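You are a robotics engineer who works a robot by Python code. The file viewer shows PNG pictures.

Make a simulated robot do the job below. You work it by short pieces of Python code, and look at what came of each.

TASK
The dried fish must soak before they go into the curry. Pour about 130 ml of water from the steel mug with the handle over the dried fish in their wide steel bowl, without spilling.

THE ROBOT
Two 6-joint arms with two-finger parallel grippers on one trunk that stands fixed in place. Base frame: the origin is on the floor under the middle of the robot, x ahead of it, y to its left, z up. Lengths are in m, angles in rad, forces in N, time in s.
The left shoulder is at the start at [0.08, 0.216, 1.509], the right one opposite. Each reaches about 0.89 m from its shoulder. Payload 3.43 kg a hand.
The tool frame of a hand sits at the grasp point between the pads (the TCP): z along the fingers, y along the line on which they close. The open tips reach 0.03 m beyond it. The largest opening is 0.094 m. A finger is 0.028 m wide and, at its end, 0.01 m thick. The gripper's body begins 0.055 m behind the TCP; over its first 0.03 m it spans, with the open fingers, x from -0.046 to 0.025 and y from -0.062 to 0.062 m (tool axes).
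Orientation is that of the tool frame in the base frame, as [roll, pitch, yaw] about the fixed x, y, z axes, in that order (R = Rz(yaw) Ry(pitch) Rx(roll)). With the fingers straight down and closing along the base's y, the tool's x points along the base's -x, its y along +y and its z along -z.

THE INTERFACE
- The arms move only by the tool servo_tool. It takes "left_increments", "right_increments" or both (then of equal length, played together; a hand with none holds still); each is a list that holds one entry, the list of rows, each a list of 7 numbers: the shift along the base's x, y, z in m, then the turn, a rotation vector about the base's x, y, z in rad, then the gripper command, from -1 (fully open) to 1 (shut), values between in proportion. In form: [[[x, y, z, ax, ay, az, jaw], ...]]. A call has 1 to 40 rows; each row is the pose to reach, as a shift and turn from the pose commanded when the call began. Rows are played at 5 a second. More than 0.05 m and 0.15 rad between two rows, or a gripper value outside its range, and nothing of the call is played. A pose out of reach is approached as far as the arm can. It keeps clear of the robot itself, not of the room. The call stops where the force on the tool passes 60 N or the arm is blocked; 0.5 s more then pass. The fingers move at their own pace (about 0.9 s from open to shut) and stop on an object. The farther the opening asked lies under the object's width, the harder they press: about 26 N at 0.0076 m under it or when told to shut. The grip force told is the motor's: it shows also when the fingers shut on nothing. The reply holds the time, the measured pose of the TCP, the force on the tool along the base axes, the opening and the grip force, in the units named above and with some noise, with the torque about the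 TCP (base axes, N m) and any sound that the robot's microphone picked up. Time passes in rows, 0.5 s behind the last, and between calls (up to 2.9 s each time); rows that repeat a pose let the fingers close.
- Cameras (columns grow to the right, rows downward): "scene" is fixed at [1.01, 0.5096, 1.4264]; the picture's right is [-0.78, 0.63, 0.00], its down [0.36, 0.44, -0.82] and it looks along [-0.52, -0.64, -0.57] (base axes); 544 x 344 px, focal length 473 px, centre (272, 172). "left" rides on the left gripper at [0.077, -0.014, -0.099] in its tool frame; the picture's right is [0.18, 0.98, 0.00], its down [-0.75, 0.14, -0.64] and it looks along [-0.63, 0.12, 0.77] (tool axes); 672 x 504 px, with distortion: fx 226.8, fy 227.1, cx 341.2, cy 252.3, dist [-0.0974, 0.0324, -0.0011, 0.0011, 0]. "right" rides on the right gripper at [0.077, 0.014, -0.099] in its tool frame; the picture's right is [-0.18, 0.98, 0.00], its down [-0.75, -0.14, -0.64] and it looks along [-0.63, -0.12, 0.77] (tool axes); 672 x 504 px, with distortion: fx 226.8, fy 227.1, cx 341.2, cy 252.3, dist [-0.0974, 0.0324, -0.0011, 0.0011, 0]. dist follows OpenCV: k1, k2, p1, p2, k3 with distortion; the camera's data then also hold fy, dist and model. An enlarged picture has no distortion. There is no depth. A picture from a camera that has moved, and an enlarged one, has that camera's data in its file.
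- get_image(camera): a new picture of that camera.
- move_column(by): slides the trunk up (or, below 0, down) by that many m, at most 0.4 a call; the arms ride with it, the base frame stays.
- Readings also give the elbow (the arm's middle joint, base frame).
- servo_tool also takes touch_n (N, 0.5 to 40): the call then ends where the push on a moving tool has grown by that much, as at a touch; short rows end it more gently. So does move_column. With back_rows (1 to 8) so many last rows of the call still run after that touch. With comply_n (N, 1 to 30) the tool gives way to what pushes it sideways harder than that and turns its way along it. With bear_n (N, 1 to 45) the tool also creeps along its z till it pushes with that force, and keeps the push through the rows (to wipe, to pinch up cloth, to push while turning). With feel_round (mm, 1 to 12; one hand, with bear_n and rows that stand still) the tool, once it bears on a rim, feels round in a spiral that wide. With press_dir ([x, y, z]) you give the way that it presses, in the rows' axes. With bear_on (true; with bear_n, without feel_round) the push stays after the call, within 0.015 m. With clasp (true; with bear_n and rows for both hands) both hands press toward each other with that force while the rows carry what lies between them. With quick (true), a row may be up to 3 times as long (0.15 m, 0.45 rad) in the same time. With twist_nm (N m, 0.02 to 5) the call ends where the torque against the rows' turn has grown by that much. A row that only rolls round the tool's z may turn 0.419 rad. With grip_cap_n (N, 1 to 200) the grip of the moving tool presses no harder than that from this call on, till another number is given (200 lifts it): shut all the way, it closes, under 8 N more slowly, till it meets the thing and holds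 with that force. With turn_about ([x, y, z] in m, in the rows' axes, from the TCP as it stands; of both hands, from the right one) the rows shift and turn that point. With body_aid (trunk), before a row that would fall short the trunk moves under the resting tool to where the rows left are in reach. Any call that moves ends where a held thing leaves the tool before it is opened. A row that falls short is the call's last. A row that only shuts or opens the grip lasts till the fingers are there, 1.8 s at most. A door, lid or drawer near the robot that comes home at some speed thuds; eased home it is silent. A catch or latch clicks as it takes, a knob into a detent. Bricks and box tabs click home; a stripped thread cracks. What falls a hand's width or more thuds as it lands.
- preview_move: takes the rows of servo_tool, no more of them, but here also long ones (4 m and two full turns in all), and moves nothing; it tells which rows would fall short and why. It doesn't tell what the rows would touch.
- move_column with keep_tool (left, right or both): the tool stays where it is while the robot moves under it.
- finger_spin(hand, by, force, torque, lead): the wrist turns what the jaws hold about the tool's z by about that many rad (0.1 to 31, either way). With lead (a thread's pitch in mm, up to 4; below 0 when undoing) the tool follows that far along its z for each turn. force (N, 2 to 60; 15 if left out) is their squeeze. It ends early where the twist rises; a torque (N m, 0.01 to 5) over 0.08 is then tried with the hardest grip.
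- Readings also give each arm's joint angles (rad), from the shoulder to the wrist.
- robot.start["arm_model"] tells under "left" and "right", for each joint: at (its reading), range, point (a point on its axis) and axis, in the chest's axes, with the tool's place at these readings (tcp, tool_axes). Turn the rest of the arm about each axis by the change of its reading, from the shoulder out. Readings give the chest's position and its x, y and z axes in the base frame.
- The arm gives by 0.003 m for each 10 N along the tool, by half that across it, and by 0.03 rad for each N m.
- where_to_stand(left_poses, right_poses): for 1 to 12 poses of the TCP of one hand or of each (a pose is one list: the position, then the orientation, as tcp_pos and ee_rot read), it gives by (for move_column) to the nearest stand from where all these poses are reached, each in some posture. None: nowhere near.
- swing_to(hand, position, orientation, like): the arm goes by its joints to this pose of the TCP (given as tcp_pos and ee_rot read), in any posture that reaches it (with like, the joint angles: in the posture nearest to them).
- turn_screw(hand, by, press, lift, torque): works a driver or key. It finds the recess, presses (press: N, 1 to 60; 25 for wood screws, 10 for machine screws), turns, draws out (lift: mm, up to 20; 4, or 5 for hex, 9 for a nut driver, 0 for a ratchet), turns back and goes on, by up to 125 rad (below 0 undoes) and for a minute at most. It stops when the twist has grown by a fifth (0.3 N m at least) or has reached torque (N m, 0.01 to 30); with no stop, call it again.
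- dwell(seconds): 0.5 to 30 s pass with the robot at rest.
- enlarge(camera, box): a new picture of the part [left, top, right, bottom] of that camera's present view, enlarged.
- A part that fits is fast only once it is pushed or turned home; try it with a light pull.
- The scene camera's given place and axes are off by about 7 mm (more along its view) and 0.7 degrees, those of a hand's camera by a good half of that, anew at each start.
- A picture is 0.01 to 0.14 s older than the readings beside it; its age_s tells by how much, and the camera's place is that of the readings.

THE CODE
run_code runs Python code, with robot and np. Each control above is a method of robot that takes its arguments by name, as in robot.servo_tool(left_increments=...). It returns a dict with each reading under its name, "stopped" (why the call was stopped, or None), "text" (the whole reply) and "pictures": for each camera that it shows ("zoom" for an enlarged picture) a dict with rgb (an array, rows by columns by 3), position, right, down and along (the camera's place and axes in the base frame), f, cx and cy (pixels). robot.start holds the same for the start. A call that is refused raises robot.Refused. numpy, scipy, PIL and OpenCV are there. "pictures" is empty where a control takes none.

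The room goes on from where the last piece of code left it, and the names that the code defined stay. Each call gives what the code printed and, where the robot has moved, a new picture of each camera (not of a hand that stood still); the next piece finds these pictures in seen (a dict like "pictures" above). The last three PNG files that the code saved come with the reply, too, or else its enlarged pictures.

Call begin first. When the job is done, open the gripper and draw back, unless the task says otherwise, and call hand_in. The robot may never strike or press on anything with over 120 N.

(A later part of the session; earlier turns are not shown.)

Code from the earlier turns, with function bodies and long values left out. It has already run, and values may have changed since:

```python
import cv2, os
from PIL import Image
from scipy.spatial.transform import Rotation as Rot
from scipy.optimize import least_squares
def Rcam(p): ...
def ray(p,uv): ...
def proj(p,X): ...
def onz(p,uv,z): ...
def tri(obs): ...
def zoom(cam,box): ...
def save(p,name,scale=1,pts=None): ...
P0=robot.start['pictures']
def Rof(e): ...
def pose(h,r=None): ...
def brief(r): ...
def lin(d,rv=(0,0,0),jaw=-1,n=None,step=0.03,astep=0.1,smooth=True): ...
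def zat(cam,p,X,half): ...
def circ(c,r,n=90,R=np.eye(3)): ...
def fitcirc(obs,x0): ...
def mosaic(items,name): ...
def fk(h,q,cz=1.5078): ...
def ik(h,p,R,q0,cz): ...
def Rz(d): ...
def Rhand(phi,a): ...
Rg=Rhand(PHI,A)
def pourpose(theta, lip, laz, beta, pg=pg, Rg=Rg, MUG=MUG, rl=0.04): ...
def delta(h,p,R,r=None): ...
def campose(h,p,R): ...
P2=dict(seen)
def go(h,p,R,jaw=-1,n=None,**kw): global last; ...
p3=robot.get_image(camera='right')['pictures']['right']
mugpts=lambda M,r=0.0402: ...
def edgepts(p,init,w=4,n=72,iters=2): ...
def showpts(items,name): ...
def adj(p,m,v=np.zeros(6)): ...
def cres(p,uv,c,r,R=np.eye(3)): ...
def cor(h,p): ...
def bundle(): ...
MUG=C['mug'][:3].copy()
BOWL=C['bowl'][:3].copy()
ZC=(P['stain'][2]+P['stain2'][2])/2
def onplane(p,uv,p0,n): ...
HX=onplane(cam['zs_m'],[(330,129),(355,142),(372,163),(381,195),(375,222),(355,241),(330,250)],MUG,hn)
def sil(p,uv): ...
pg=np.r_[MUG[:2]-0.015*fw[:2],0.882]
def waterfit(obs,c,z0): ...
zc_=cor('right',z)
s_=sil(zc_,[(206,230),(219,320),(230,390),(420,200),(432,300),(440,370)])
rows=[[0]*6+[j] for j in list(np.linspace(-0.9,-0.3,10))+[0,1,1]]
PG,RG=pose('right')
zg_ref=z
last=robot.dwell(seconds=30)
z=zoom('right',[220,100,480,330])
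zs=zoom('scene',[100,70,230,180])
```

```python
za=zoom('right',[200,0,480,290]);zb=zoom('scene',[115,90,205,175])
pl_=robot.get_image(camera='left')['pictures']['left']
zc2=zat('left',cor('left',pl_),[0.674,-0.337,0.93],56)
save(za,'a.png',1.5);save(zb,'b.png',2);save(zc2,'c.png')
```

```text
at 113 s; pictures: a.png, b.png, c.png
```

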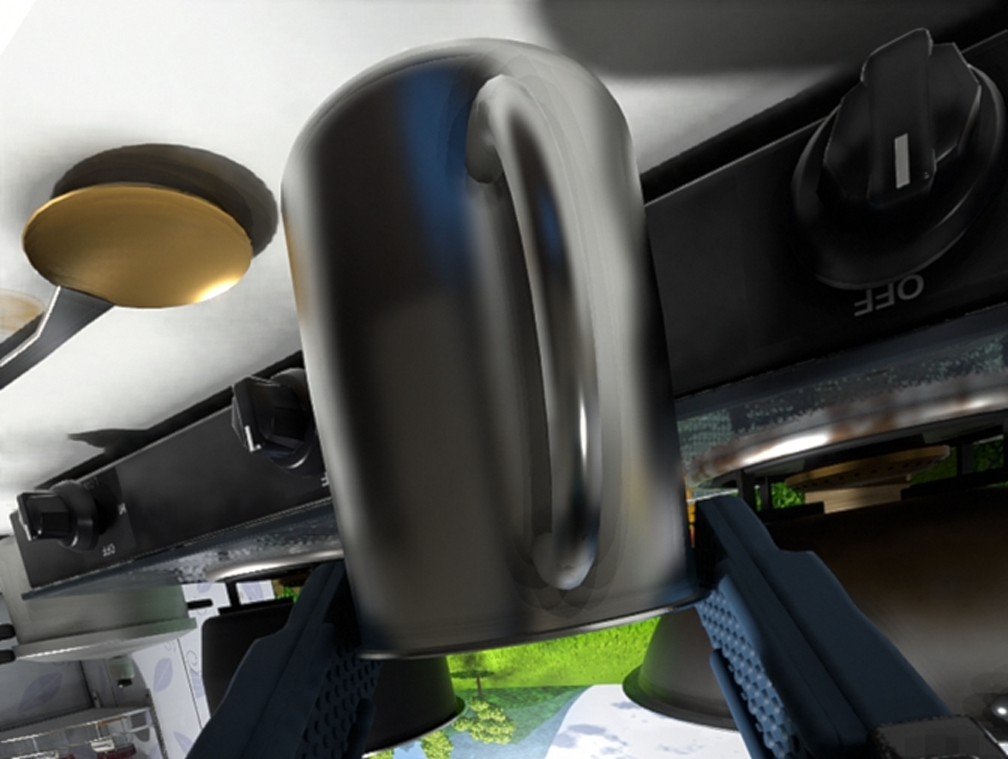

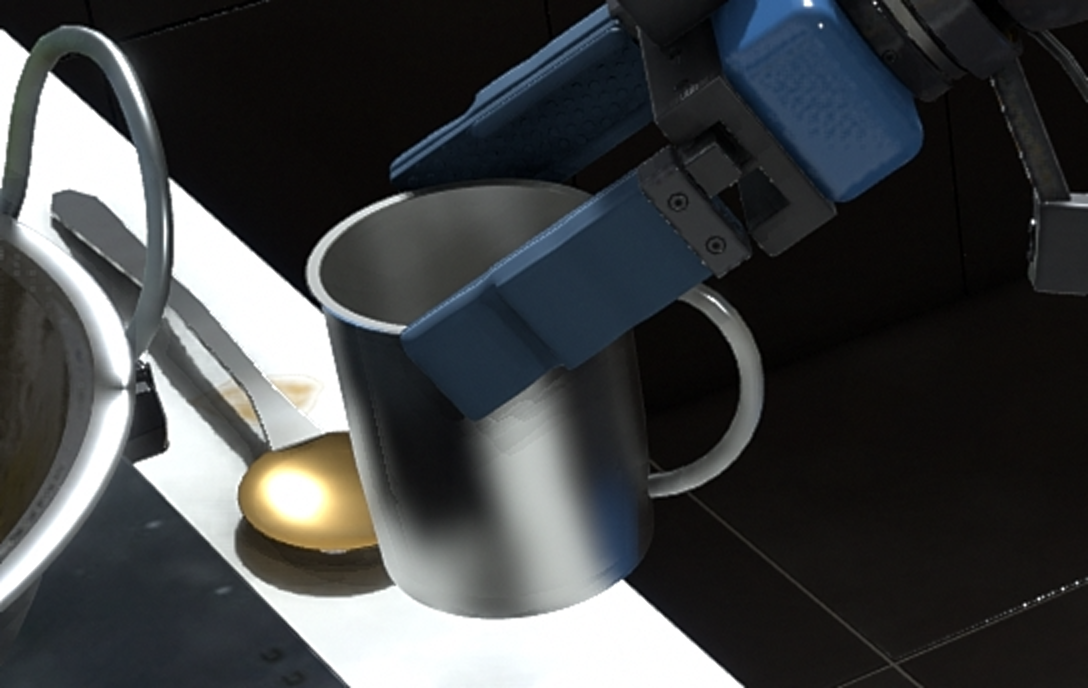

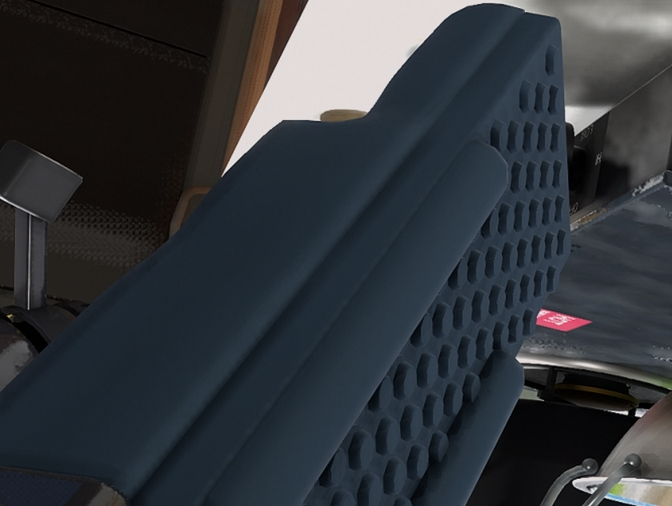

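```python
def wallr(h): return np.interp(h,[-.09,-.07,-.04,-.012],[.0358,.0366,.0374,.0377])
def fitmug(rims,walls,c0,R0=np.eye(3),extra=None):
    def res(x):
        R=Rot.from_rotvec(R0@[x[3],x[4],0]).as_matrix()@R0;ax=R[:,2];o=[]
        for p,uv in rims:o+=list(cres(p,np.array(uv,float),x[:3],.0406,R)/p['f']*np.linalg.norm(x[:3]-p['position']))
        for p,uv in walls:
            for v in ray(p,uv):
                n=np.cross(v,ax);d=(p['position']-x[:3])
                t=np.linalg.lstsq(np.c_[v,-ax],-d,rcond=None)[0]
                o.append(abs(d@n)/np.linalg.norm(n)-wallr(t[1]))
        return np.array(o)*1000
    s=least_squares(res,np.r_[c0,0,0],x_scale=[.001]*3+[.01]*2,loss='soft_l1')
    x=s.x;return x[:3],Rot.from_rotvec(R0@[x[3],x[4],0]).as_matrix()@R0,s.fun
A_=cor('right',za);B_=cor('scene',zb)
c,Rm,f=fitmug([(A_,np.array([(400,659),(500,654),(600,636),(690,609)])/1.5),(B_,np.array([(306,272),(335,226),(400,195),(490,178),(560,183),(330,311),(390,335)])/2)],
   [(A_,np.array([(288,250),(310,400),(340,550),(641,200),(668,380),(688,520)])/1.5),(B_,np.array([(335,360),(360,460),(384,555),(635,360),(645,440),(651,520)])/2)],[.674,-.337,.955])
print(c,Rm[:,2],np.degrees(np.arccos(Rm[2,2])),f.round(1))
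tp,Rt=pose('right');print('in tool',(c-tp)@Rt,Rm[:,2]@Rt,'before',(MUG-PG)@RG,RG[2])
print('bottom',c-Rm[:,2]*(MUG[2]-ZC))
```

```text
[ 0.6742 -0.3362  0.9558] [0.0067 0.0143 0.9999] 0.902438687447118 [ 1.  -0.5 -0.5  0.3 -0.2  0.1 -0.2  0.1  0.3 -0.2  0.8 -1.6 -0.5 -0.5 -0.8 -0.8 -0.5 -0.  -0.4 -0.4  0.3  0.2 -0.6]
in tool [-0.0022  0.0012  0.0131] [-0.8685  0.014  -0.4955] before [-0.033  -0.0001 -0.0052] [-0.8684 -0.0048 -0.4958]
bottom [ 0.6735 -0.3375  0.8644]
at 113 s; pictures: none, as the robot has not moved
```

```python
last=robot.servo_tool(right_increments=[lin([0.011,-0.002,-0.033],jaw=1,n=14)],touch_n=5);brief(last)
last=robot.servo_tool(right_increments=[lin([0,0,-0.013],jaw=1,n=13,smooth=False)],touch_n=3.5);brief(last)
last=robot.dwell(seconds=2);print(last['right_mean force']);brief(last)
zb=zoom('scene',[110,100,230,200])
```

```text
t 116.4 stopped None
left [0.6412, 0.3207, 1.0591] [3.141, 0.733, 2.092] F [-1.2, 0.1, -0.3] M [0.01, 0.02, -0.01] w 0.094 0.1 q [0.426, 0.621, 0.0, 1.431, 0.768, -1.861, -1.171]
right [0.6727, -0.3348, 0.9283] [-3.138, 1.05, 2.727] F [0.1, -0.1, -3.0] M [-0.01, 0.06, -0.03] w 0.0816 26.5 q [0.108, 0.213, 0.0, 1.496, -0.414, -0.723, 0.475]
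t 119.9 stopped stopped in row 13 (right hand): the force on the tool changed by as much as was asked; the commanded pose now lies on the row's line, as far along as the tool got
left [0.6409, 0.3208, 1.0592] [3.141, 0.733, 2.092] F [0.6, 0.2, 1.0] M [-0.02, 0.02, 0.04] w 0.094 0.0 q [0.426, 0.621, 0.0, 1.431, 0.768, -1.861, -1.171]
right [0.6715, -0.3336, 0.9182] [-3.14, 1.05, 2.725] F [0.3, -0.4, -1.4] M [0.05, -0.04, -0.02] w 0.0816 26.1 q [0.106, 0.208, 0.0, 1.466, -0.429, -0.691, 0.496]
[-0.38, 0.3, -1.57]
t 121.9 stopped None
left [0.641, 0.3207, 1.0593] [3.141, 0.733, 2.092] F [0.5, -1.0, 0.1] M [-0.02, 0.01, -0.01] w 0.094 0.0 q [0.426, 0.621, 0.0, 1.431, 0.768, -1.861, -1.171]
right [0.6717, -0.3336, 0.9182] [-3.139, 1.049, 2.726] F [-0.3, -0.5, -1.4] M [0.03, 0.04, 0.02] w 0.0816 25.7 q [0.108, 0.209, 0.0, 1.466, -0.428, -0.693, 0.494]
at 122 s; pictures: scene, right, 066_zoom.png
```

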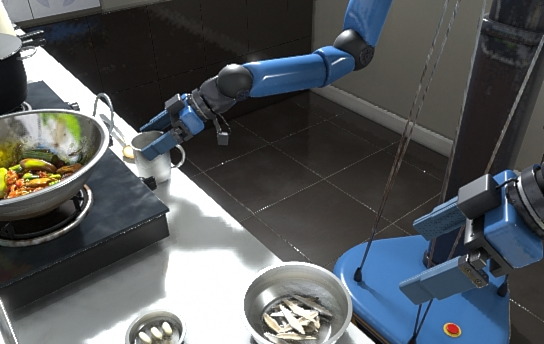

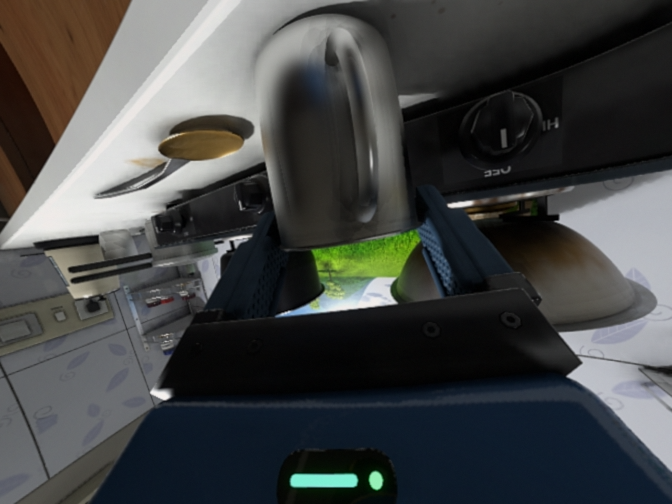

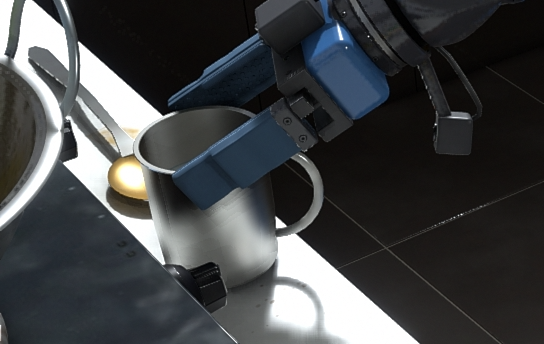

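```python
last=robot.servo_tool(right_increments=[lin([0,0,-0.0008],jaw=1,n=2)]);brief(last)
rows=[[0]*6+[j] for j in list(np.linspace(-0.5,-1,8))+[-1]]
last=robot.servo_tool(right_increments=[rows]);brief(last)
za=zoom('right',[200,0,480,290]);zb=zoom('scene',[115,105,205,190])
save(za,'a.png',1.5);save(zb,'b.png',2)
```

```text
t 122.6 stopped None
left [0.6409, 0.3208, 1.0593] [3.141, 0.733, 2.092] F [0.4, 0.7, 0.6] M [0.0, 0.01, -0.01] w 0.094 0.1 q [0.426, 0.621, 0.0, 1.431, 0.768, -1.861, -1.171]
right [0.672, -0.3337, 0.9182] [-3.139, 1.049, 2.726] F [-1.4, 0.3, -1.9] M [0.04, 0.07, 0.03] w 0.0816 26.2 q [0.108, 0.209, 0.0, 1.464, -0.428, -0.693, 0.494]
t 125.1 stopped None
left [0.6407, 0.321, 1.0593] [3.141, 0.733, 2.092] F [-0.2, 1.2, -0.5] M [0.01, -0.02, 0.0] w 0.094 0.1 q [0.426, 0.621, 0.0, 1.431, 0.768, -1.861, -1.171]
right [0.6725, -0.3344, 0.9189] [-3.141, 1.046, 2.726] F [-0.1, -0.6, -0.1] M [-0.01, 0.02, -0.01] w 0.094 0.1 q [0.106, 0.213, 0.0, 1.461, -0.428, -0.693, 0.494]
at 125 s; pictures: scene, right, a.png, b.png
```

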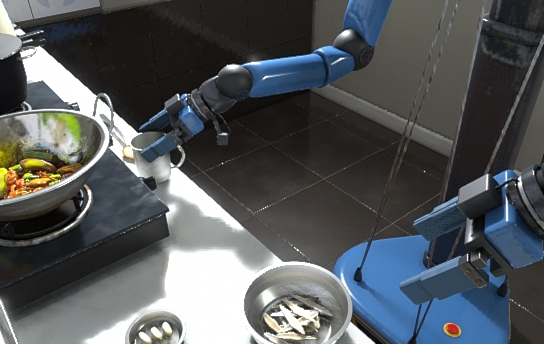

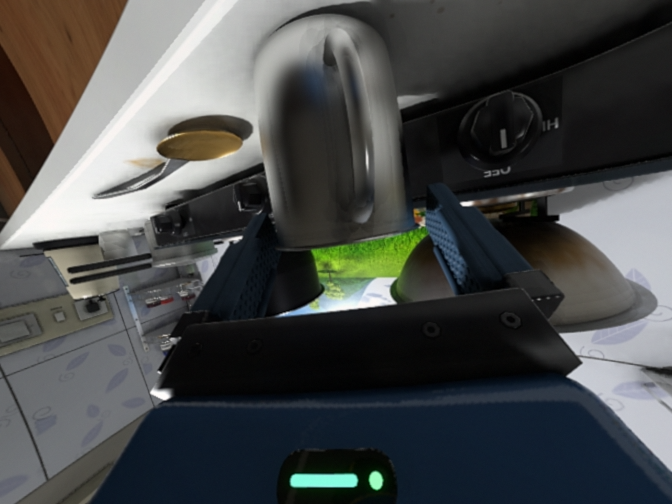

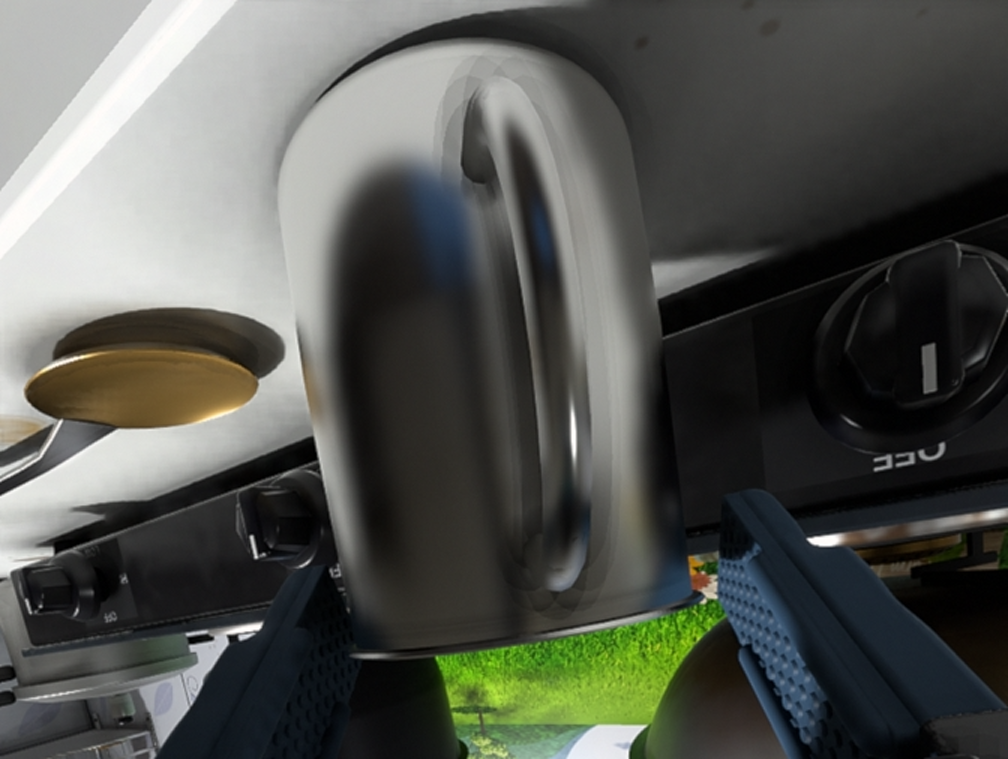

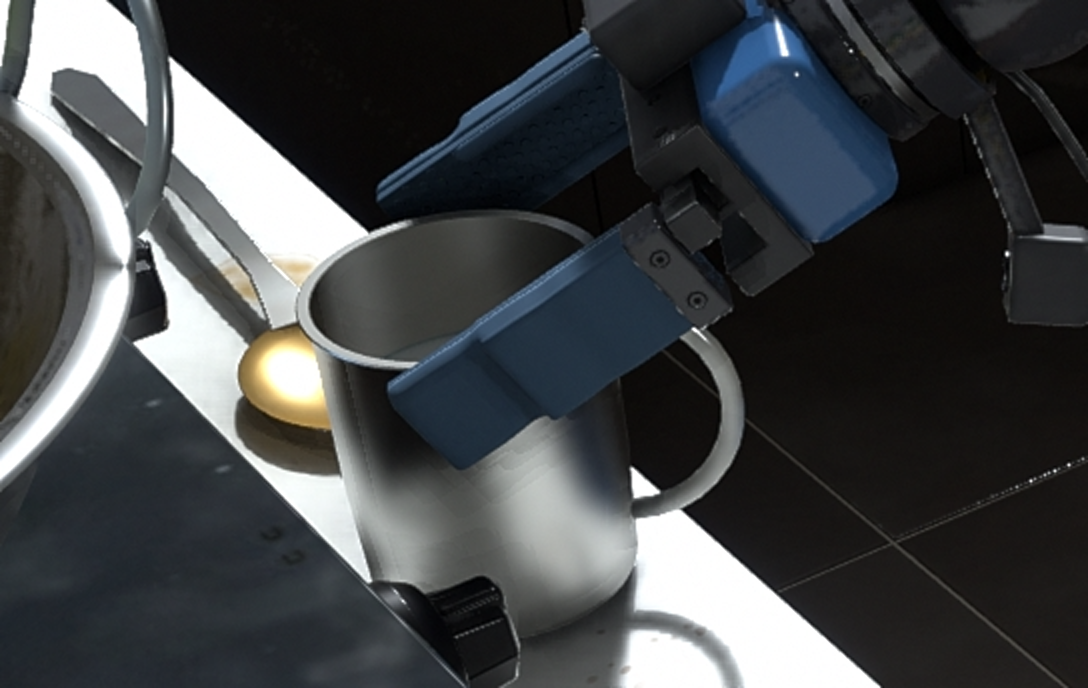

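```python
A_=cor('right',za);B_=cor('scene',zb)
c,Rm,f=fitmug([(A_,np.array([(400,659),(500,654),(600,636),(690,609)])/1.5),(B_,np.array([(295,310),(325,260),(390,225),(480,209),(560,217),(320,349),(380,372)])/2)],
   [(A_,np.array([(286,250),(308,400),(336,550),(639,200),(667,380),(685,520)])/1.5)],[.684,-.337,.912])
print(c,Rm[:,2],f.round(1));tp,Rt=pose('right');print((c-tp)@Rt)
MUG1=np.r_[c[:2],MUG[2]]
last=robot.servo_tool(right_increments=[lin([-0.001,0,-0.038],jaw=-1,n=12)],touch_n=4);brief(last)
if not last['stopped']:
    rows=[[0]*6+[j] for j in list(np.linspace(-0.9,-0.3,10))+[0,1,1]]
    last=robot.servo_tool(right_increments=[rows]);brief(last)
    PG,RG=pose('right');zg_ref=zoom('right',[220,60,480,330])
    def short(r): print(r['t'],r['stopped'],r['right_tcp_pos'],r['right_ee_rot'],'F',r.get('right_mean force',r['right_contact_force']),'w',r['right_gripper_width'],r['right_gripper_force'])
    for i in range(4):
        rows=lin([0,0,0.002],jaw=1,n=2);rows+=[rows[-1]]*6
        last=robot.servo_tool(right_increments=[rows]);short(last)
    z=zoom('right',[220,60,480,330])
    Image.fromarray(np.hstack([zg_ref['rgb'],z['rgb'],(zg_ref['rgb']//2+z['rgb']//2)])).save('ov1.png')
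```

```text
[ 0.6847 -0.3382  0.9118] [-0.011   0.0218  0.9997] [ 1.3 -0.4 -0.4  0.6 -0.  -0.3  0.2  0.6  1.5  0.1  0.5 -1.  -0.1  0.1 -0.  -0.  -0.3]
[-0.0002  0.0014  0.0145]
t 127.7 stopped None
left [0.6408, 0.3209, 1.0593] [3.141, 0.733, 2.092] F [0.2, -0.4, -0.6] M [-0.05, -0.01, -0.02] w 0.094 0.0 q [0.426, 0.621, 0.0, 1.431, 0.768, -1.861, -1.171]
right [0.6711, -0.3349, 0.8794] [-3.139, 1.05, 2.729] F [0.5, 0.5, 0.1] M [-0.02, -0.01, -0.02] w 0.094 0.1 q [0.108, 0.216, 0.0, 1.337, -0.497, -0.585, 0.581]
t 131.2 stopped None
left [0.6408, 0.3208, 1.0594] [3.141, 0.733, 2.092] F [0.2, -0.5, -0.5] M [-0.05, 0.02, 0.0] w 0.094 0.1 q [0.426, 0.621, 0.0, 1.431, 0.768, -1.861, -1.171]
right [0.6711, -0.3347, 0.879] [-3.136, 1.047, 2.727] F [1.6, -1.6, 1.5] M [0.0, -0.02, 0.02] w 0.0758 24.9 q [0.108, 0.218, 0.0, 1.335, -0.499, -0.585, 0.583]
132.9 None [0.671, -0.3347, 0.8796] [-3.137, 1.046, 2.731] F [-0.16, 0.13, -3.04] w 0.0758 25.5
134.6 None [0.6712, -0.3339, 0.883] [-3.137, 1.046, 2.729] F [-0.14, 0.04, -3.43] w 0.0758 25.3
136.3 None [0.6717, -0.3334, 0.8842] [-3.137, 1.046, 2.731] F [-0.05, 0.02, -3.13] w 0.0758 25.8
138.0 None [0.6714, -0.3344, 0.8865] [-3.137, 1.046, 2.731] F [-0.04, -0.06, -3.36] w 0.0758 25.8
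at 138 s; pictures: scene, right
```

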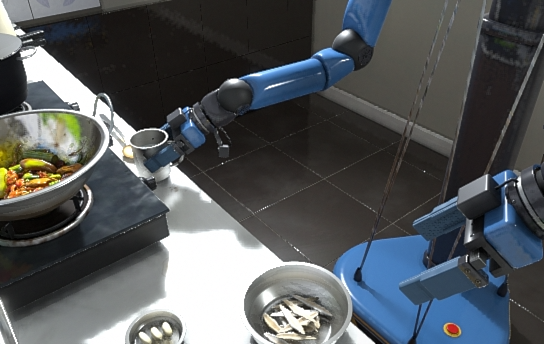

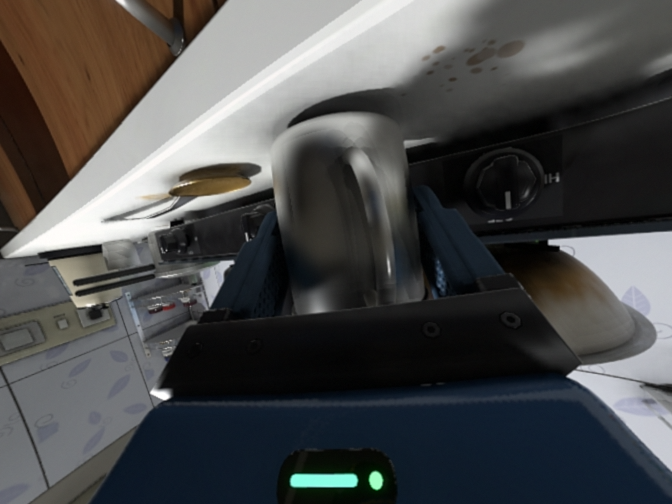

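```python
last=robot.dwell(seconds=6);short(last)
for i in range(7):
    rows=lin([-0.0015,0,0.01],jaw=1,n=5);rows+=[rows[-1]]*3
    last=robot.servo_tool(right_increments=[rows]);short(last)
    if last['stopped'] or abs(last['right_gripper_width']-.0758)>.0008: break
z=zoom('right',[220,60,480,330])
Image.fromarray(np.hstack([zg_ref['rgb'],z['rgb'],(zg_ref['rgb']//2+z['rgb']//2)])).save('ov2.png')
```

```text
144.0 None [0.6715, -0.3344, 0.8866] [-3.137, 1.046, 2.731] F [0.07, 0.14, -3.41] w 0.0758 26.0
145.7 None [0.6691, -0.3351, 0.8961] [-3.137, 1.046, 2.729] F [0.38, -0.15, -3.22] w 0.0758 25.2
147.4 None [0.6689, -0.334, 0.9063] [-3.137, 1.046, 2.731] F [0.03, 0.14, -3.04] w 0.0758 26.2
149.1 None [0.6676, -0.3336, 0.916] [-3.137, 1.046, 2.731] F [0.16, 0.0, -3.25] w 0.0758 25.6
150.8 None [0.6664, -0.3336, 0.9274] [-3.137, 1.046, 2.731] F [0.1, -0.01, -3.38] w 0.0758 25.3
152.5 None [0.6651, -0.3341, 0.9369] [-3.137, 1.046, 2.729] F [-0.03, 0.32, -3.01] w 0.0758 25.5
154.2 None [0.6619, -0.333, 0.9487] [-3.137, 1.046, 2.731] F [-0.28, -0.05, -2.97] w 0.0758 25.5
155.9 None [0.6618, -0.3339, 0.957] [-3.137, 1.046, 2.729] F [-0.28, 0.06, -3.23] w 0.0758 25.1
at 156 s; pictures: scene, right
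```

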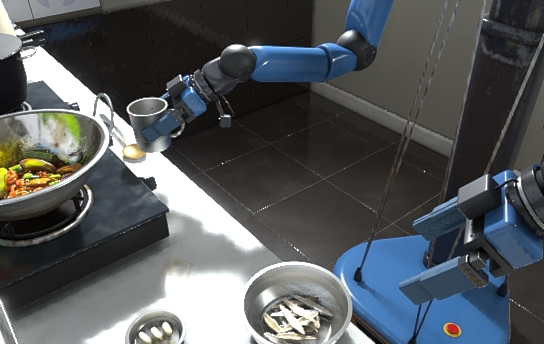

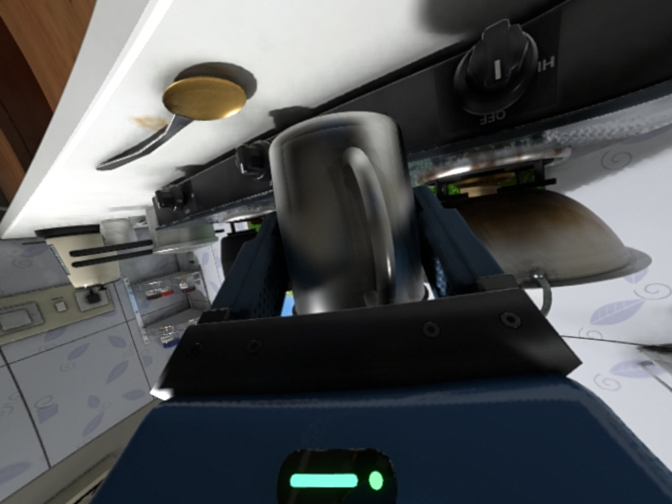

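View /workdir/runs/start0/ov2.png

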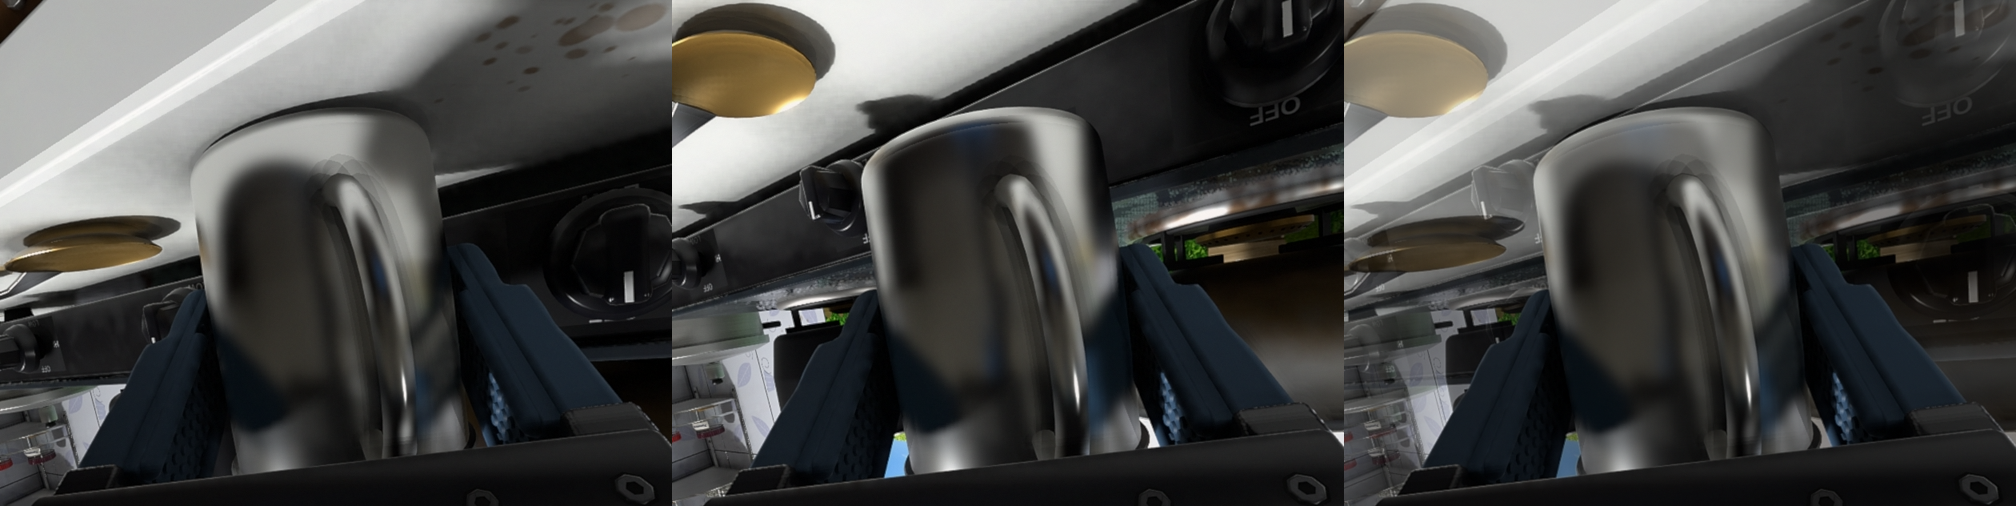

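```python
last=robot.dwell(seconds=30);short(last)
S0=cor('scene',P0['scene'])
print('wok handle',tri([(S0,(95,116)),(cor('right',P2['right']),(409,208)),(cor('right',p3),(424,266))]))
print('stove corner',tri([(S0,(168,209)),(cor('right',p3),(633,127)),(cor('right',P2['right']),(562,65))]))
# mug in the tool frame
cT=(MUG1-PG)@RG; RmT=RG.T.copy()
print(cT)
BETA=45;LAZ=90
def mugpose(theta,lip,laz=LAZ):
    phi0=np.degrees(np.arctan2(RG[1,2],RG[0,2]))
    Y=Rz(laz-(phi0+BETA));l=Rz(laz)[:,0]
    T=Rot.from_rotvec(np.cross([0,0,1],l)*np.radians(theta)).as_matrix()@Y
    lip0=MUG1+.040*Rz(phi0+BETA)[:,0]
    return np.array(lip)+T@(PG-lip0),T@RG
HM=MUG[2]-ZC
body=np.vstack([circ([0,0,-h],.038 if h>.003 else .0406,48) for h in np.linspace(0,HM,19)]+[circ([0,0,-HM],r,48) for r in(.01,.02,.03)])
bodyT=(body+MUG1-PG)@RG
def box(a,b,n=6): return np.array(np.meshgrid(*[np.linspace(i,j,n) for i,j in zip(a,b)])).reshape(3,-1).T
handT=np.vstack([box([-.014,.038,-.055],[.014,.056,.03]),box([-.014,-.056,-.055],[.014,-.038,.03]),box([-.046,-.062,-.12],[.03,.062,-.055]),box([.06,-.01,-.13],[.10,.04,-.09]),(HX-MUG+MUG1-PG)@RG])
rim=circ(BOWL,.083,120);rim=np.vstack([rim,circ(BOWL,.076,120)])
from scipy.spatial import cKDTree
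tr=cKDTree(rim)
def clear(p,R):
    a=p+bodyT@R.T;b=p+handT@R.T
    return round(tr.query(a)[0].min(),4),round(a[:,2].min(),4),round(tr.query(b)[0].min(),4),round(b[:,2].min(),4)
# volume model
def vol(theta,r=.0365,H=HM-.002,rl=.037,head=0):
    x=np.linspace(-r,r,400);w=2*np.sqrt(np.maximum(r*r-x*x,0));t=np.radians(theta)
    h=np.clip(H-(rl-x)*np.tan(t)+head/np.cos(t),0,H)
    return np.trapezoid(w*h,x)*1e6
V0=np.pi*.0365**2*(HM-.002-.0342)*1e6;print('V0',V0)
def lipz(th): return BOWL[2]+.008+np.interp(th,[0,20,30,40,50,60,70],[HM+.004,.090,.081,.071,.061,.051,.042])
def lipat(th): return np.array([BOWL[0],BOWL[1]-.008,lipz(th)])
q=np.array(last['right_joint angles'])
for th in (0,20,30,38,42,46,50,54,58,60,62,64,66,70):
    p,R=mugpose(th,lipat(th));q,e=ik('right',p,R,q,1.372)
    print(th,'left ml',round(vol(th)),'out',round(V0-vol(th)),p,clear(p,R),q,round(e,4))
```

```text
185.9 None [0.6618, -0.3339, 0.9569] [-3.137, 1.046, 2.729] F [-0.01, 0.05, -3.29] w 0.0758 25.4
wok handle (array([ 0.7933, -0.296 ,  1.0232]), [0.0020937957436905487, 0.0016960138050439147, 0.003698984854440745])
stove corner (array([ 0.759 , -0.116 ,  0.9021]), [0.0015369569604305204, 0.0007010610077838771, 0.0009125262667984257])
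[-0.0359  0.0022 -0.0048]
V0 231.22114522481638
0 left ml 374 out -143 [0.694  0.0996 0.9392] (np.float64(0.012), np.float64(0.8812), np.float64(0.0281), np.float64(0.8971)) [-0.3702  0.4964  0.      1.0978  0.5927 -0.6757 -0.7041] 0.0
20 left ml 318 out -87 [0.694  0.0913 0.9533] (np.float64(0.021), np.float64(0.8819), np.float64(0.0507), np.float64(0.9096)) [-0.4298  0.5377  0.      1.1886  0.1426 -0.9136 -0.5316] 0.0
30 left ml 285 out -54 [0.694  0.0898 0.9549] (np.float64(0.0173), np.float64(0.88), np.float64(0.0438), np.float64(0.9048)) [-0.4695  0.5748  0.      1.1691 -0.0321 -1.006  -0.509 ] 0.0
38 left ml 253 out -22 [0.694  0.0899 0.9555] (np.float64(0.0135), np.float64(0.8794), np.float64(0.038), np.float64(0.9014)) [-0.5044  0.611   0.      1.1287 -0.1639 -1.0681 -0.5006] 0.0
42 left ml 235 out -4 [0.694  0.0905 0.9557] (np.float64(0.0117), np.float64(0.8796), np.float64(0.0354), np.float64(0.9001)) [-0.5225  0.6314  0.      1.1002 -0.2282 -1.0954 -0.4977] 0.0
46 left ml 214 out 17 [0.694  0.0913 0.9559] (np.float64(0.011), np.float64(0.8801), np.float64(0.0333), np.float64(0.8989)) [-0.5408  0.6537  0.      1.0656 -0.2918 -1.1199 -0.4947] 0.0
50 left ml 190 out 41 [0.694  0.0924 0.9561] (np.float64(0.0123), np.float64(0.8809), np.float64(0.0314), np.float64(0.898)) [-0.5593  0.6779  0.      1.0243 -0.3549 -1.1415 -0.4911] 0.0
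54 left ml 162 out 69 [0.694  0.0938 0.9561] (np.float64(0.0129), np.float64(0.8821), np.float64(0.0299), np.float64(0.8973)) [-0.5778  0.7045  0.      0.9754 -0.4176 -1.16   -0.486 ] 0.0
58 left ml 135 out 96 [0.694  0.0954 0.9561] (np.float64(0.0147), np.float64(0.8834), np.float64(0.0287), np.float64(0.8967)) [-0.5961  0.7342  0.      0.9177 -0.4801 -1.175  -0.4785] 0.0
60 left ml 123 out 109 [0.694  0.0964 0.956 ] (np.float64(0.0159), np.float64(0.8842), np.float64(0.0282), np.float64(0.8965)) [-0.6053  0.7504  0.      0.8849 -0.5114 -1.1811 -0.4735] 0.0
62 left ml 110 out 121 [0.694  0.0974 0.9561] (np.float64(0.0174), np.float64(0.8852), np.float64(0.028), np.float64(0.8966)) [-0.6143  0.7677  0.      0.8498 -0.5427 -1.1867 -0.4677] 0.0
64 left ml 98 out 133 [0.694  0.0985 0.9561] (np.float64(0.019), np.float64(0.8863), np.float64(0.028), np.float64(0.8966)) [-0.6233  0.7863  0.      0.8111 -0.574  -1.1911 -0.4607] 0.0
66 left ml 87 out 145 [0.694  0.0996 0.9562] (np.float64(0.0205), np.float64(0.8874), np.float64(0.0279), np.float64(0.8967)) [-0.6321  0.8066  0.      0.7683 -0.6057 -1.1941 -0.4519] 0.0
70 left ml 65 out 166 [0.694  0.102  0.9561] (np.float64(0.0234), np.float64(0.8898), np.float64(0.028), np.float64(0.8959)) [-0.6496  0.8544  0.      0.6655 -0.6703 -1.1946 -0.4272] 0.0
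at 186 s; pictures: scene
```

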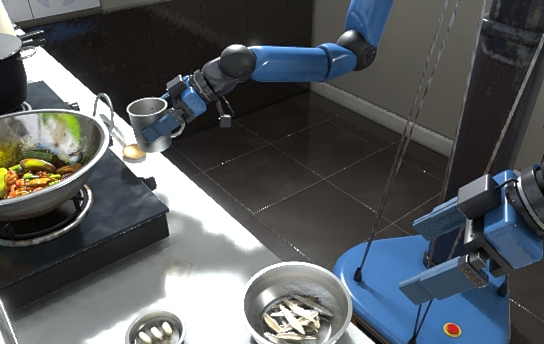

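```python
def path(poses,p0=None,R0=None,jaw=1):
    if p0 is None:p0,R0=pose('right')
    return [list(p-p0)+list(Rot.from_matrix(R@R0.T).as_rotvec())+[jaw] for p,R in poses]
last=robot.servo_tool(right_increments=[lin([0,0,0.012],jaw=1,n=5)]);short(last)
p0_,R0_=mugpose(0,lipat(0))
d,rv=delta('right',[0.668,-0.17,0.968],Rz(25)@RG)
rows=lin(d,rv,jaw=1,n=30)
pv=robot.preview_move(right_increments=[rows])['text'];print(pv)
last=robot.servo_tool(right_increments=[rows]);short(last)
if not last['stopped'] and abs(last['right_gripper_width']-.0758)<.0008:
    d,rv=delta('right',[0.69,0.0,0.96],R0_)
    rows=lin(d,rv,jaw=1,n=32)
    print(robot.preview_move(right_increments=[rows])['text'])
    last=robot.servo_tool(right_increments=[rows]);brief(last)
z=zoom('right',[220,60,480,330])
Image.fromarray(np.hstack([zg_ref['rgb'],z['rgb']])).save('ov3.png')
pl_=robot.get_image(camera='left')['pictures']['left']
zl=zat('left',cor('left',pl_),[0.70,0.06,0.92],110)
```

```text
187.2 None [0.661, -0.3339, 0.9686] [-3.137, 1.046, 2.731] F [0.6, 0.6, -3.1] w 0.0758 26.1
every row is in reach
193.3 None [0.6672, -0.17, 0.9691] [-3.139, 1.049, -3.126] F [-0.3, -0.2, -3.6] w 0.0758 25.5
every row is in reach
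t 199.9 stopped None
left [0.6413, 0.321, 1.059] [3.141, 0.733, 2.092] F [-0.6, -0.2, 0.5] M [0.04, -0.01, -0.03] w 0.094 0.1 q [0.426, 0.621, 0.0, 1.431, 0.768, -1.861, -1.171]
right [0.6914, 0.0009, 0.9598] [-3.131, 1.045, -2.348] F [0.3, 1.1, -3.0] M [-0.04, 0.04, 0.02] w 0.0758 24.5 q [-0.187, 0.394, 0.0, 1.332, 0.675, -0.888, -0.801]
at 200 s; pictures: scene, right, ov3.png
```

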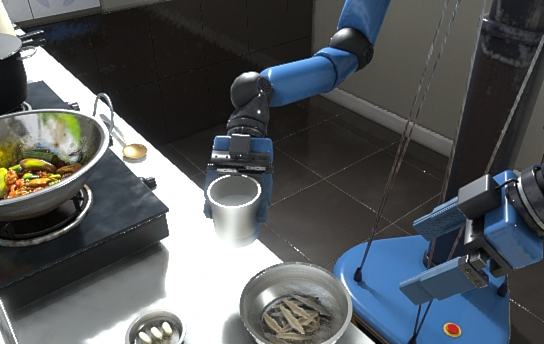

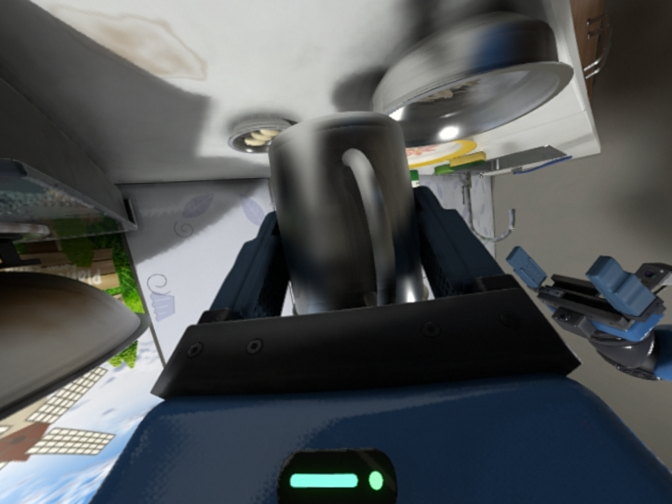

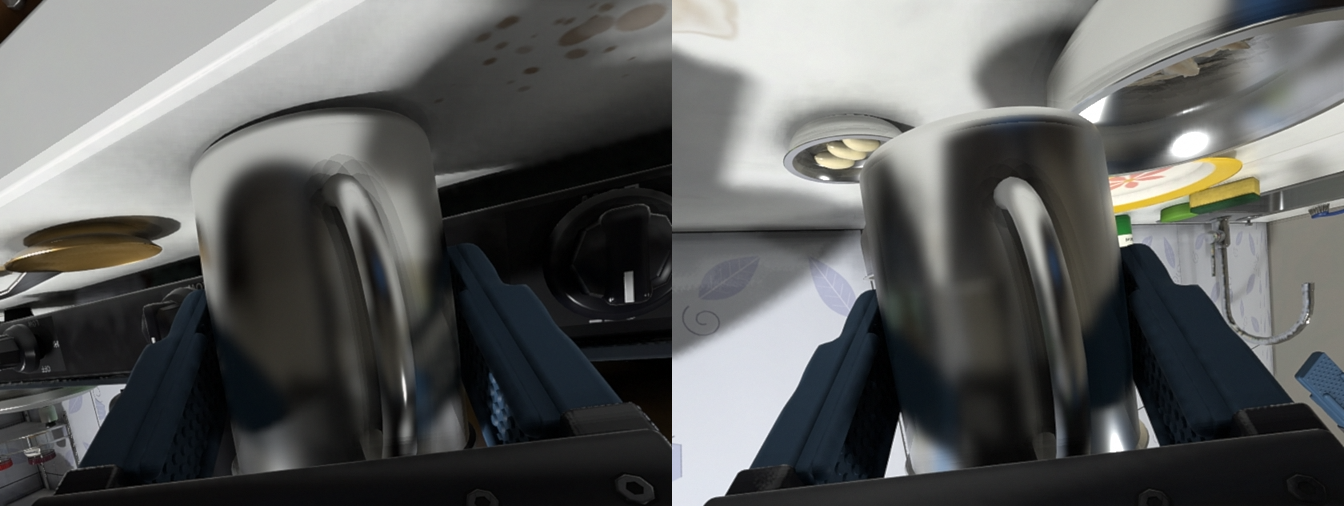

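```python
last=robot.dwell(seconds=30);short(last)
PW,RW=pose('right')
def mugrim(r=.0406,dz=0):
    tp,Rt=pose('right');return circ(tp+Rt@(cT+RmT[:,2]*dz),r,48,Rt@RmT)
zrb=cor('right',zoom('right',[360,0,600,170]))
zsm0=cor('scene',zoom('scene',[190,165,280,250]))
pl_=robot.get_image(camera='left')['pictures']['left']
zl=cor('left',zat('left',cor('left',pl_),[0.70,0.08,0.92],120))
pts=[mugrim(),circ(BOWL,.083,48)]
mosaic([(zrb,pts[1:]),(zl,pts)],'c1.png');save(zsm0,'c2.png',2,pts[:1])
```

```text
229.9 None [0.6914, 0.0008, 0.9599] [-3.129, 1.045, -2.348] F [0.03, 0.0, -3.28] w 0.0758 25.7
at 230 s; pictures: scene, c1.png, c2.png
```

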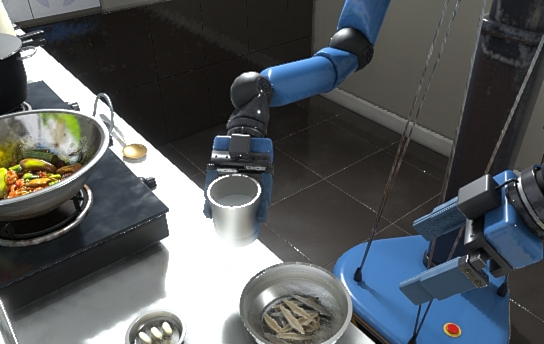

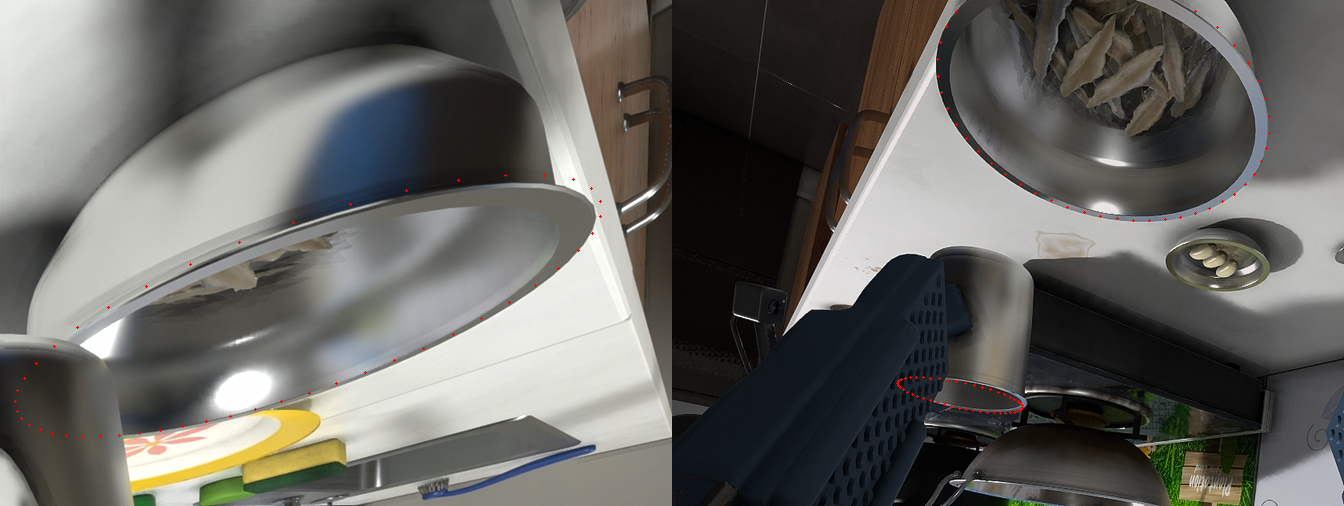

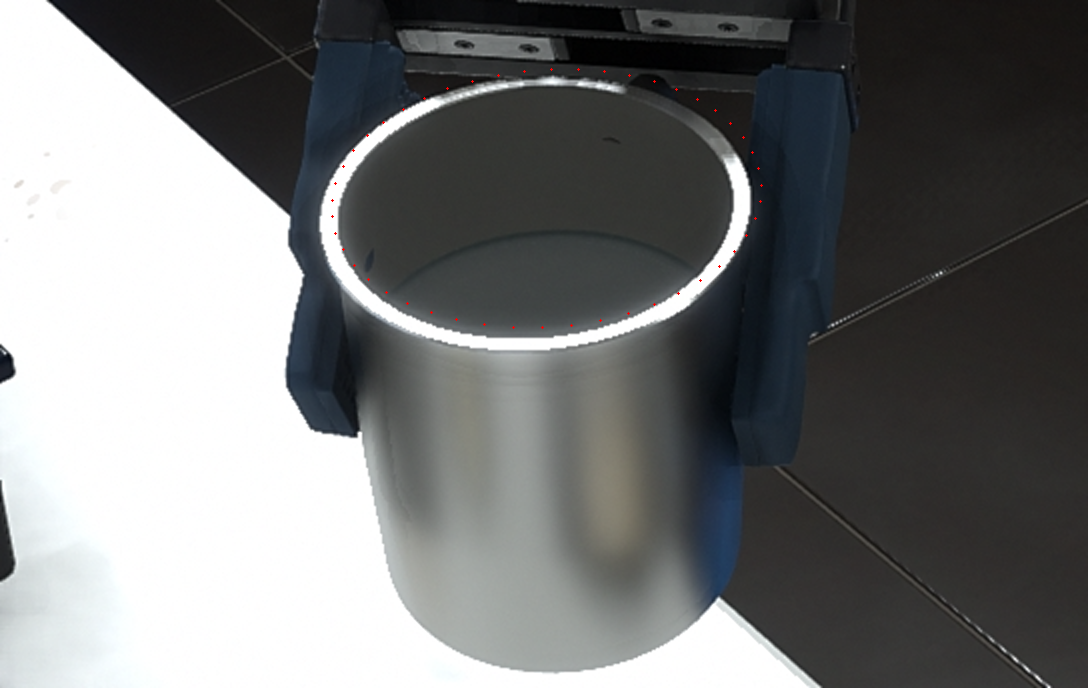

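```python
uv=edgepts(zsm0,np.array([(320,220),(380,122),(550,76),(700,112),(752,205),(700,298),(520,352),(375,310)])/2,w=3)
c,Rm,f=fitmug([(zsm0,uv)],[(zsm0,np.array([(345,330),(368,460),(386,560),(744,480),(738,550)])/2)],PW+RW@cT)
print(c,Rm[:,2],'model',PW+RW@cT,(RW@RmT)[:,2],np.std(f))
MW0=(c,Rm)
p30,R30=mugpose(30,lipat(30))
d,rv=delta('right',p30,R30)
rows=lin(d,rv,jaw=1,n=36)
p0,R0=pose('right')
print(min(clear(p0+r[:3],Rot.from_rotvec(r[3:6]).as_matrix()@R0)[0] for r in np.array(rows)))
print(robot.preview_move(right_increments=[rows])['text'])
last=robot.servo_tool(right_increments=[rows]);brief(last)
print(delta('right',p30,R30))
TH=30
def look(name,lh=75):
    global zl,zs
    pl_=robot.get_image(camera='left')['pictures']['left']
    zl=cor('left',zat('left',cor('left',pl_),[0.70,0.14,0.925],lh))
    zs=cor('scene',zoom('scene',[215,205,375,344]))
    a=np.clip(255*(zl['rgb'][::-1,::-1]/255.)**0.7,0,255).astype(np.uint8)
    b=cv2.resize(zs['rgb'],None,fx=506/344,fy=506/344,interpolation=cv2.INTER_CUBIC)
    Image.fromarray(np.hstack([a,b[:506]])).save(name)
look('t30.png',100)
```

```text
[0.7036 0.0142 0.9927] [0.0274 0.0314 0.9991] model [0.6995 0.0123 0.9933] [-0.0011  0.0039  1.    ] 0.24868655206648763
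0.016
every row is in reach
t 237.4 stopped None
left [0.6412, 0.321, 1.059] [3.141, 0.733, 2.092] F [0.6, 0.1, -0.6] M [0.0, 0.01, -0.03] w 0.094 0.0 q [0.426, 0.621, 0.0, 1.431, 0.768, -1.861, -1.171]
right [0.6938, 0.0884, 0.9545] [-2.701, 0.61, -2.01] F [-0.2, 0.8, -3.8] M [0.01, 0.05, 0.0] w 0.0758 25.0 q [-0.466, 0.574, 0.0, 1.176, -0.019, -1.012, -0.52]
(array([0.0002, 0.0014, 0.0004]), array([-0.0037, -0.0051, -0.0078]))
at 238 s; pictures: scene, right, t30.png
```

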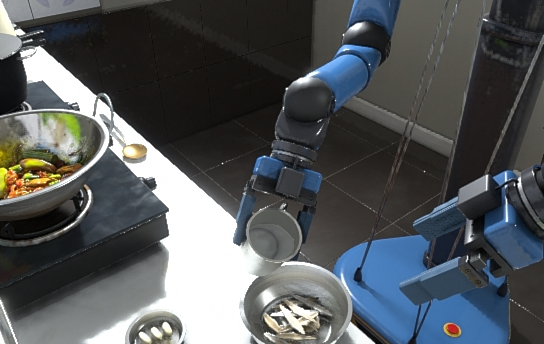

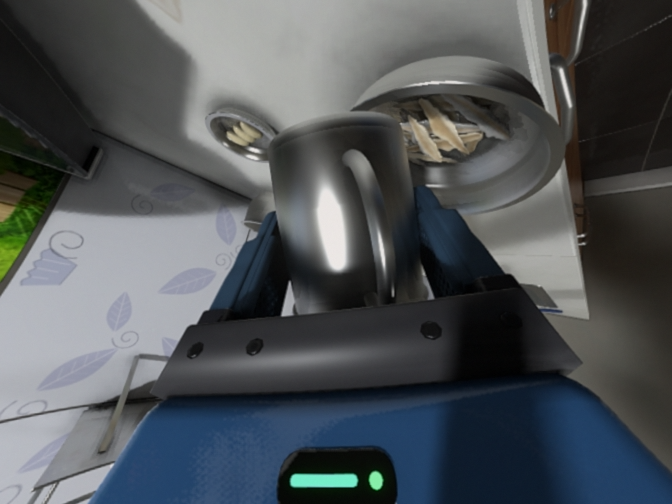

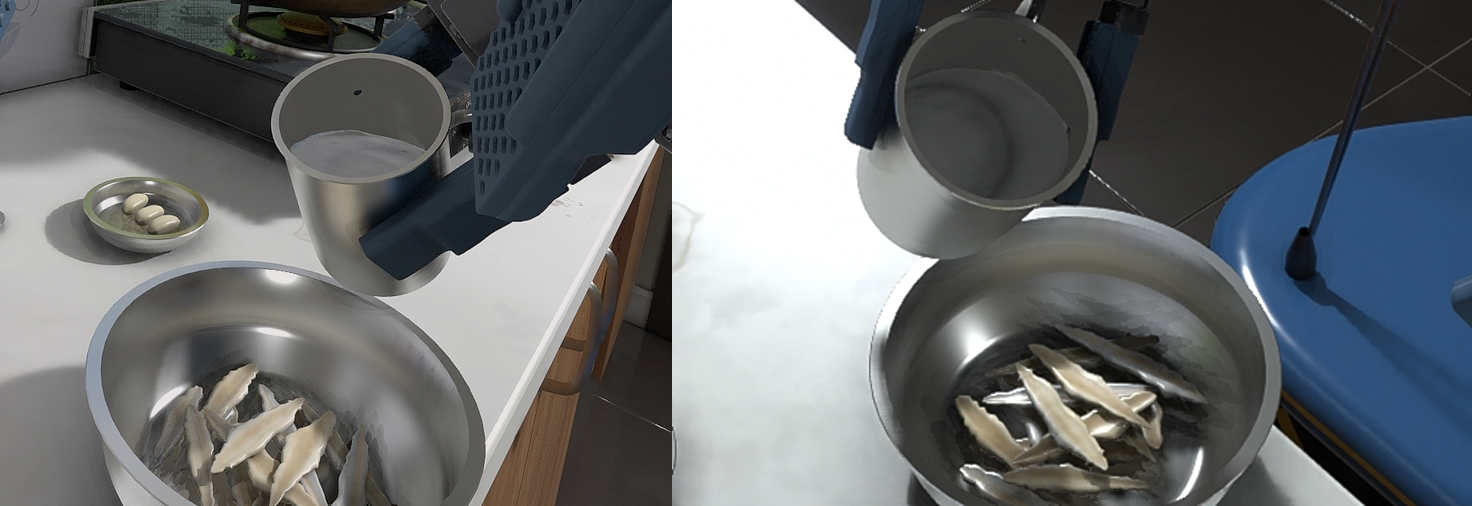

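```python
def fitnow(name,w=6):
    tp,Rt=pose('right');c0=tp+Rt@cT;R0=Rt@RmT
    pl_=robot.get_image(camera='left')['pictures']['left']
    a=cor('left',zat('left',cor('left',pl_),c0,58))
    b=cor('scene',zat('scene',S0,c0,60))
    return a,b,c0,R0
a,b,c0,R0=fitnow('x')
mosaic([(a,[mugrim()]),(b,[mugrim()])],'f1.png')
last=robot.dwell(seconds=30);short(last)
```

```text
267.9 None [0.6939, 0.0884, 0.9546] [-2.701, 0.61, -2.01] F [-0.02, -0.03, -3.37] w 0.0758 25.7
at 268 s; pictures: scene, f1.png
```

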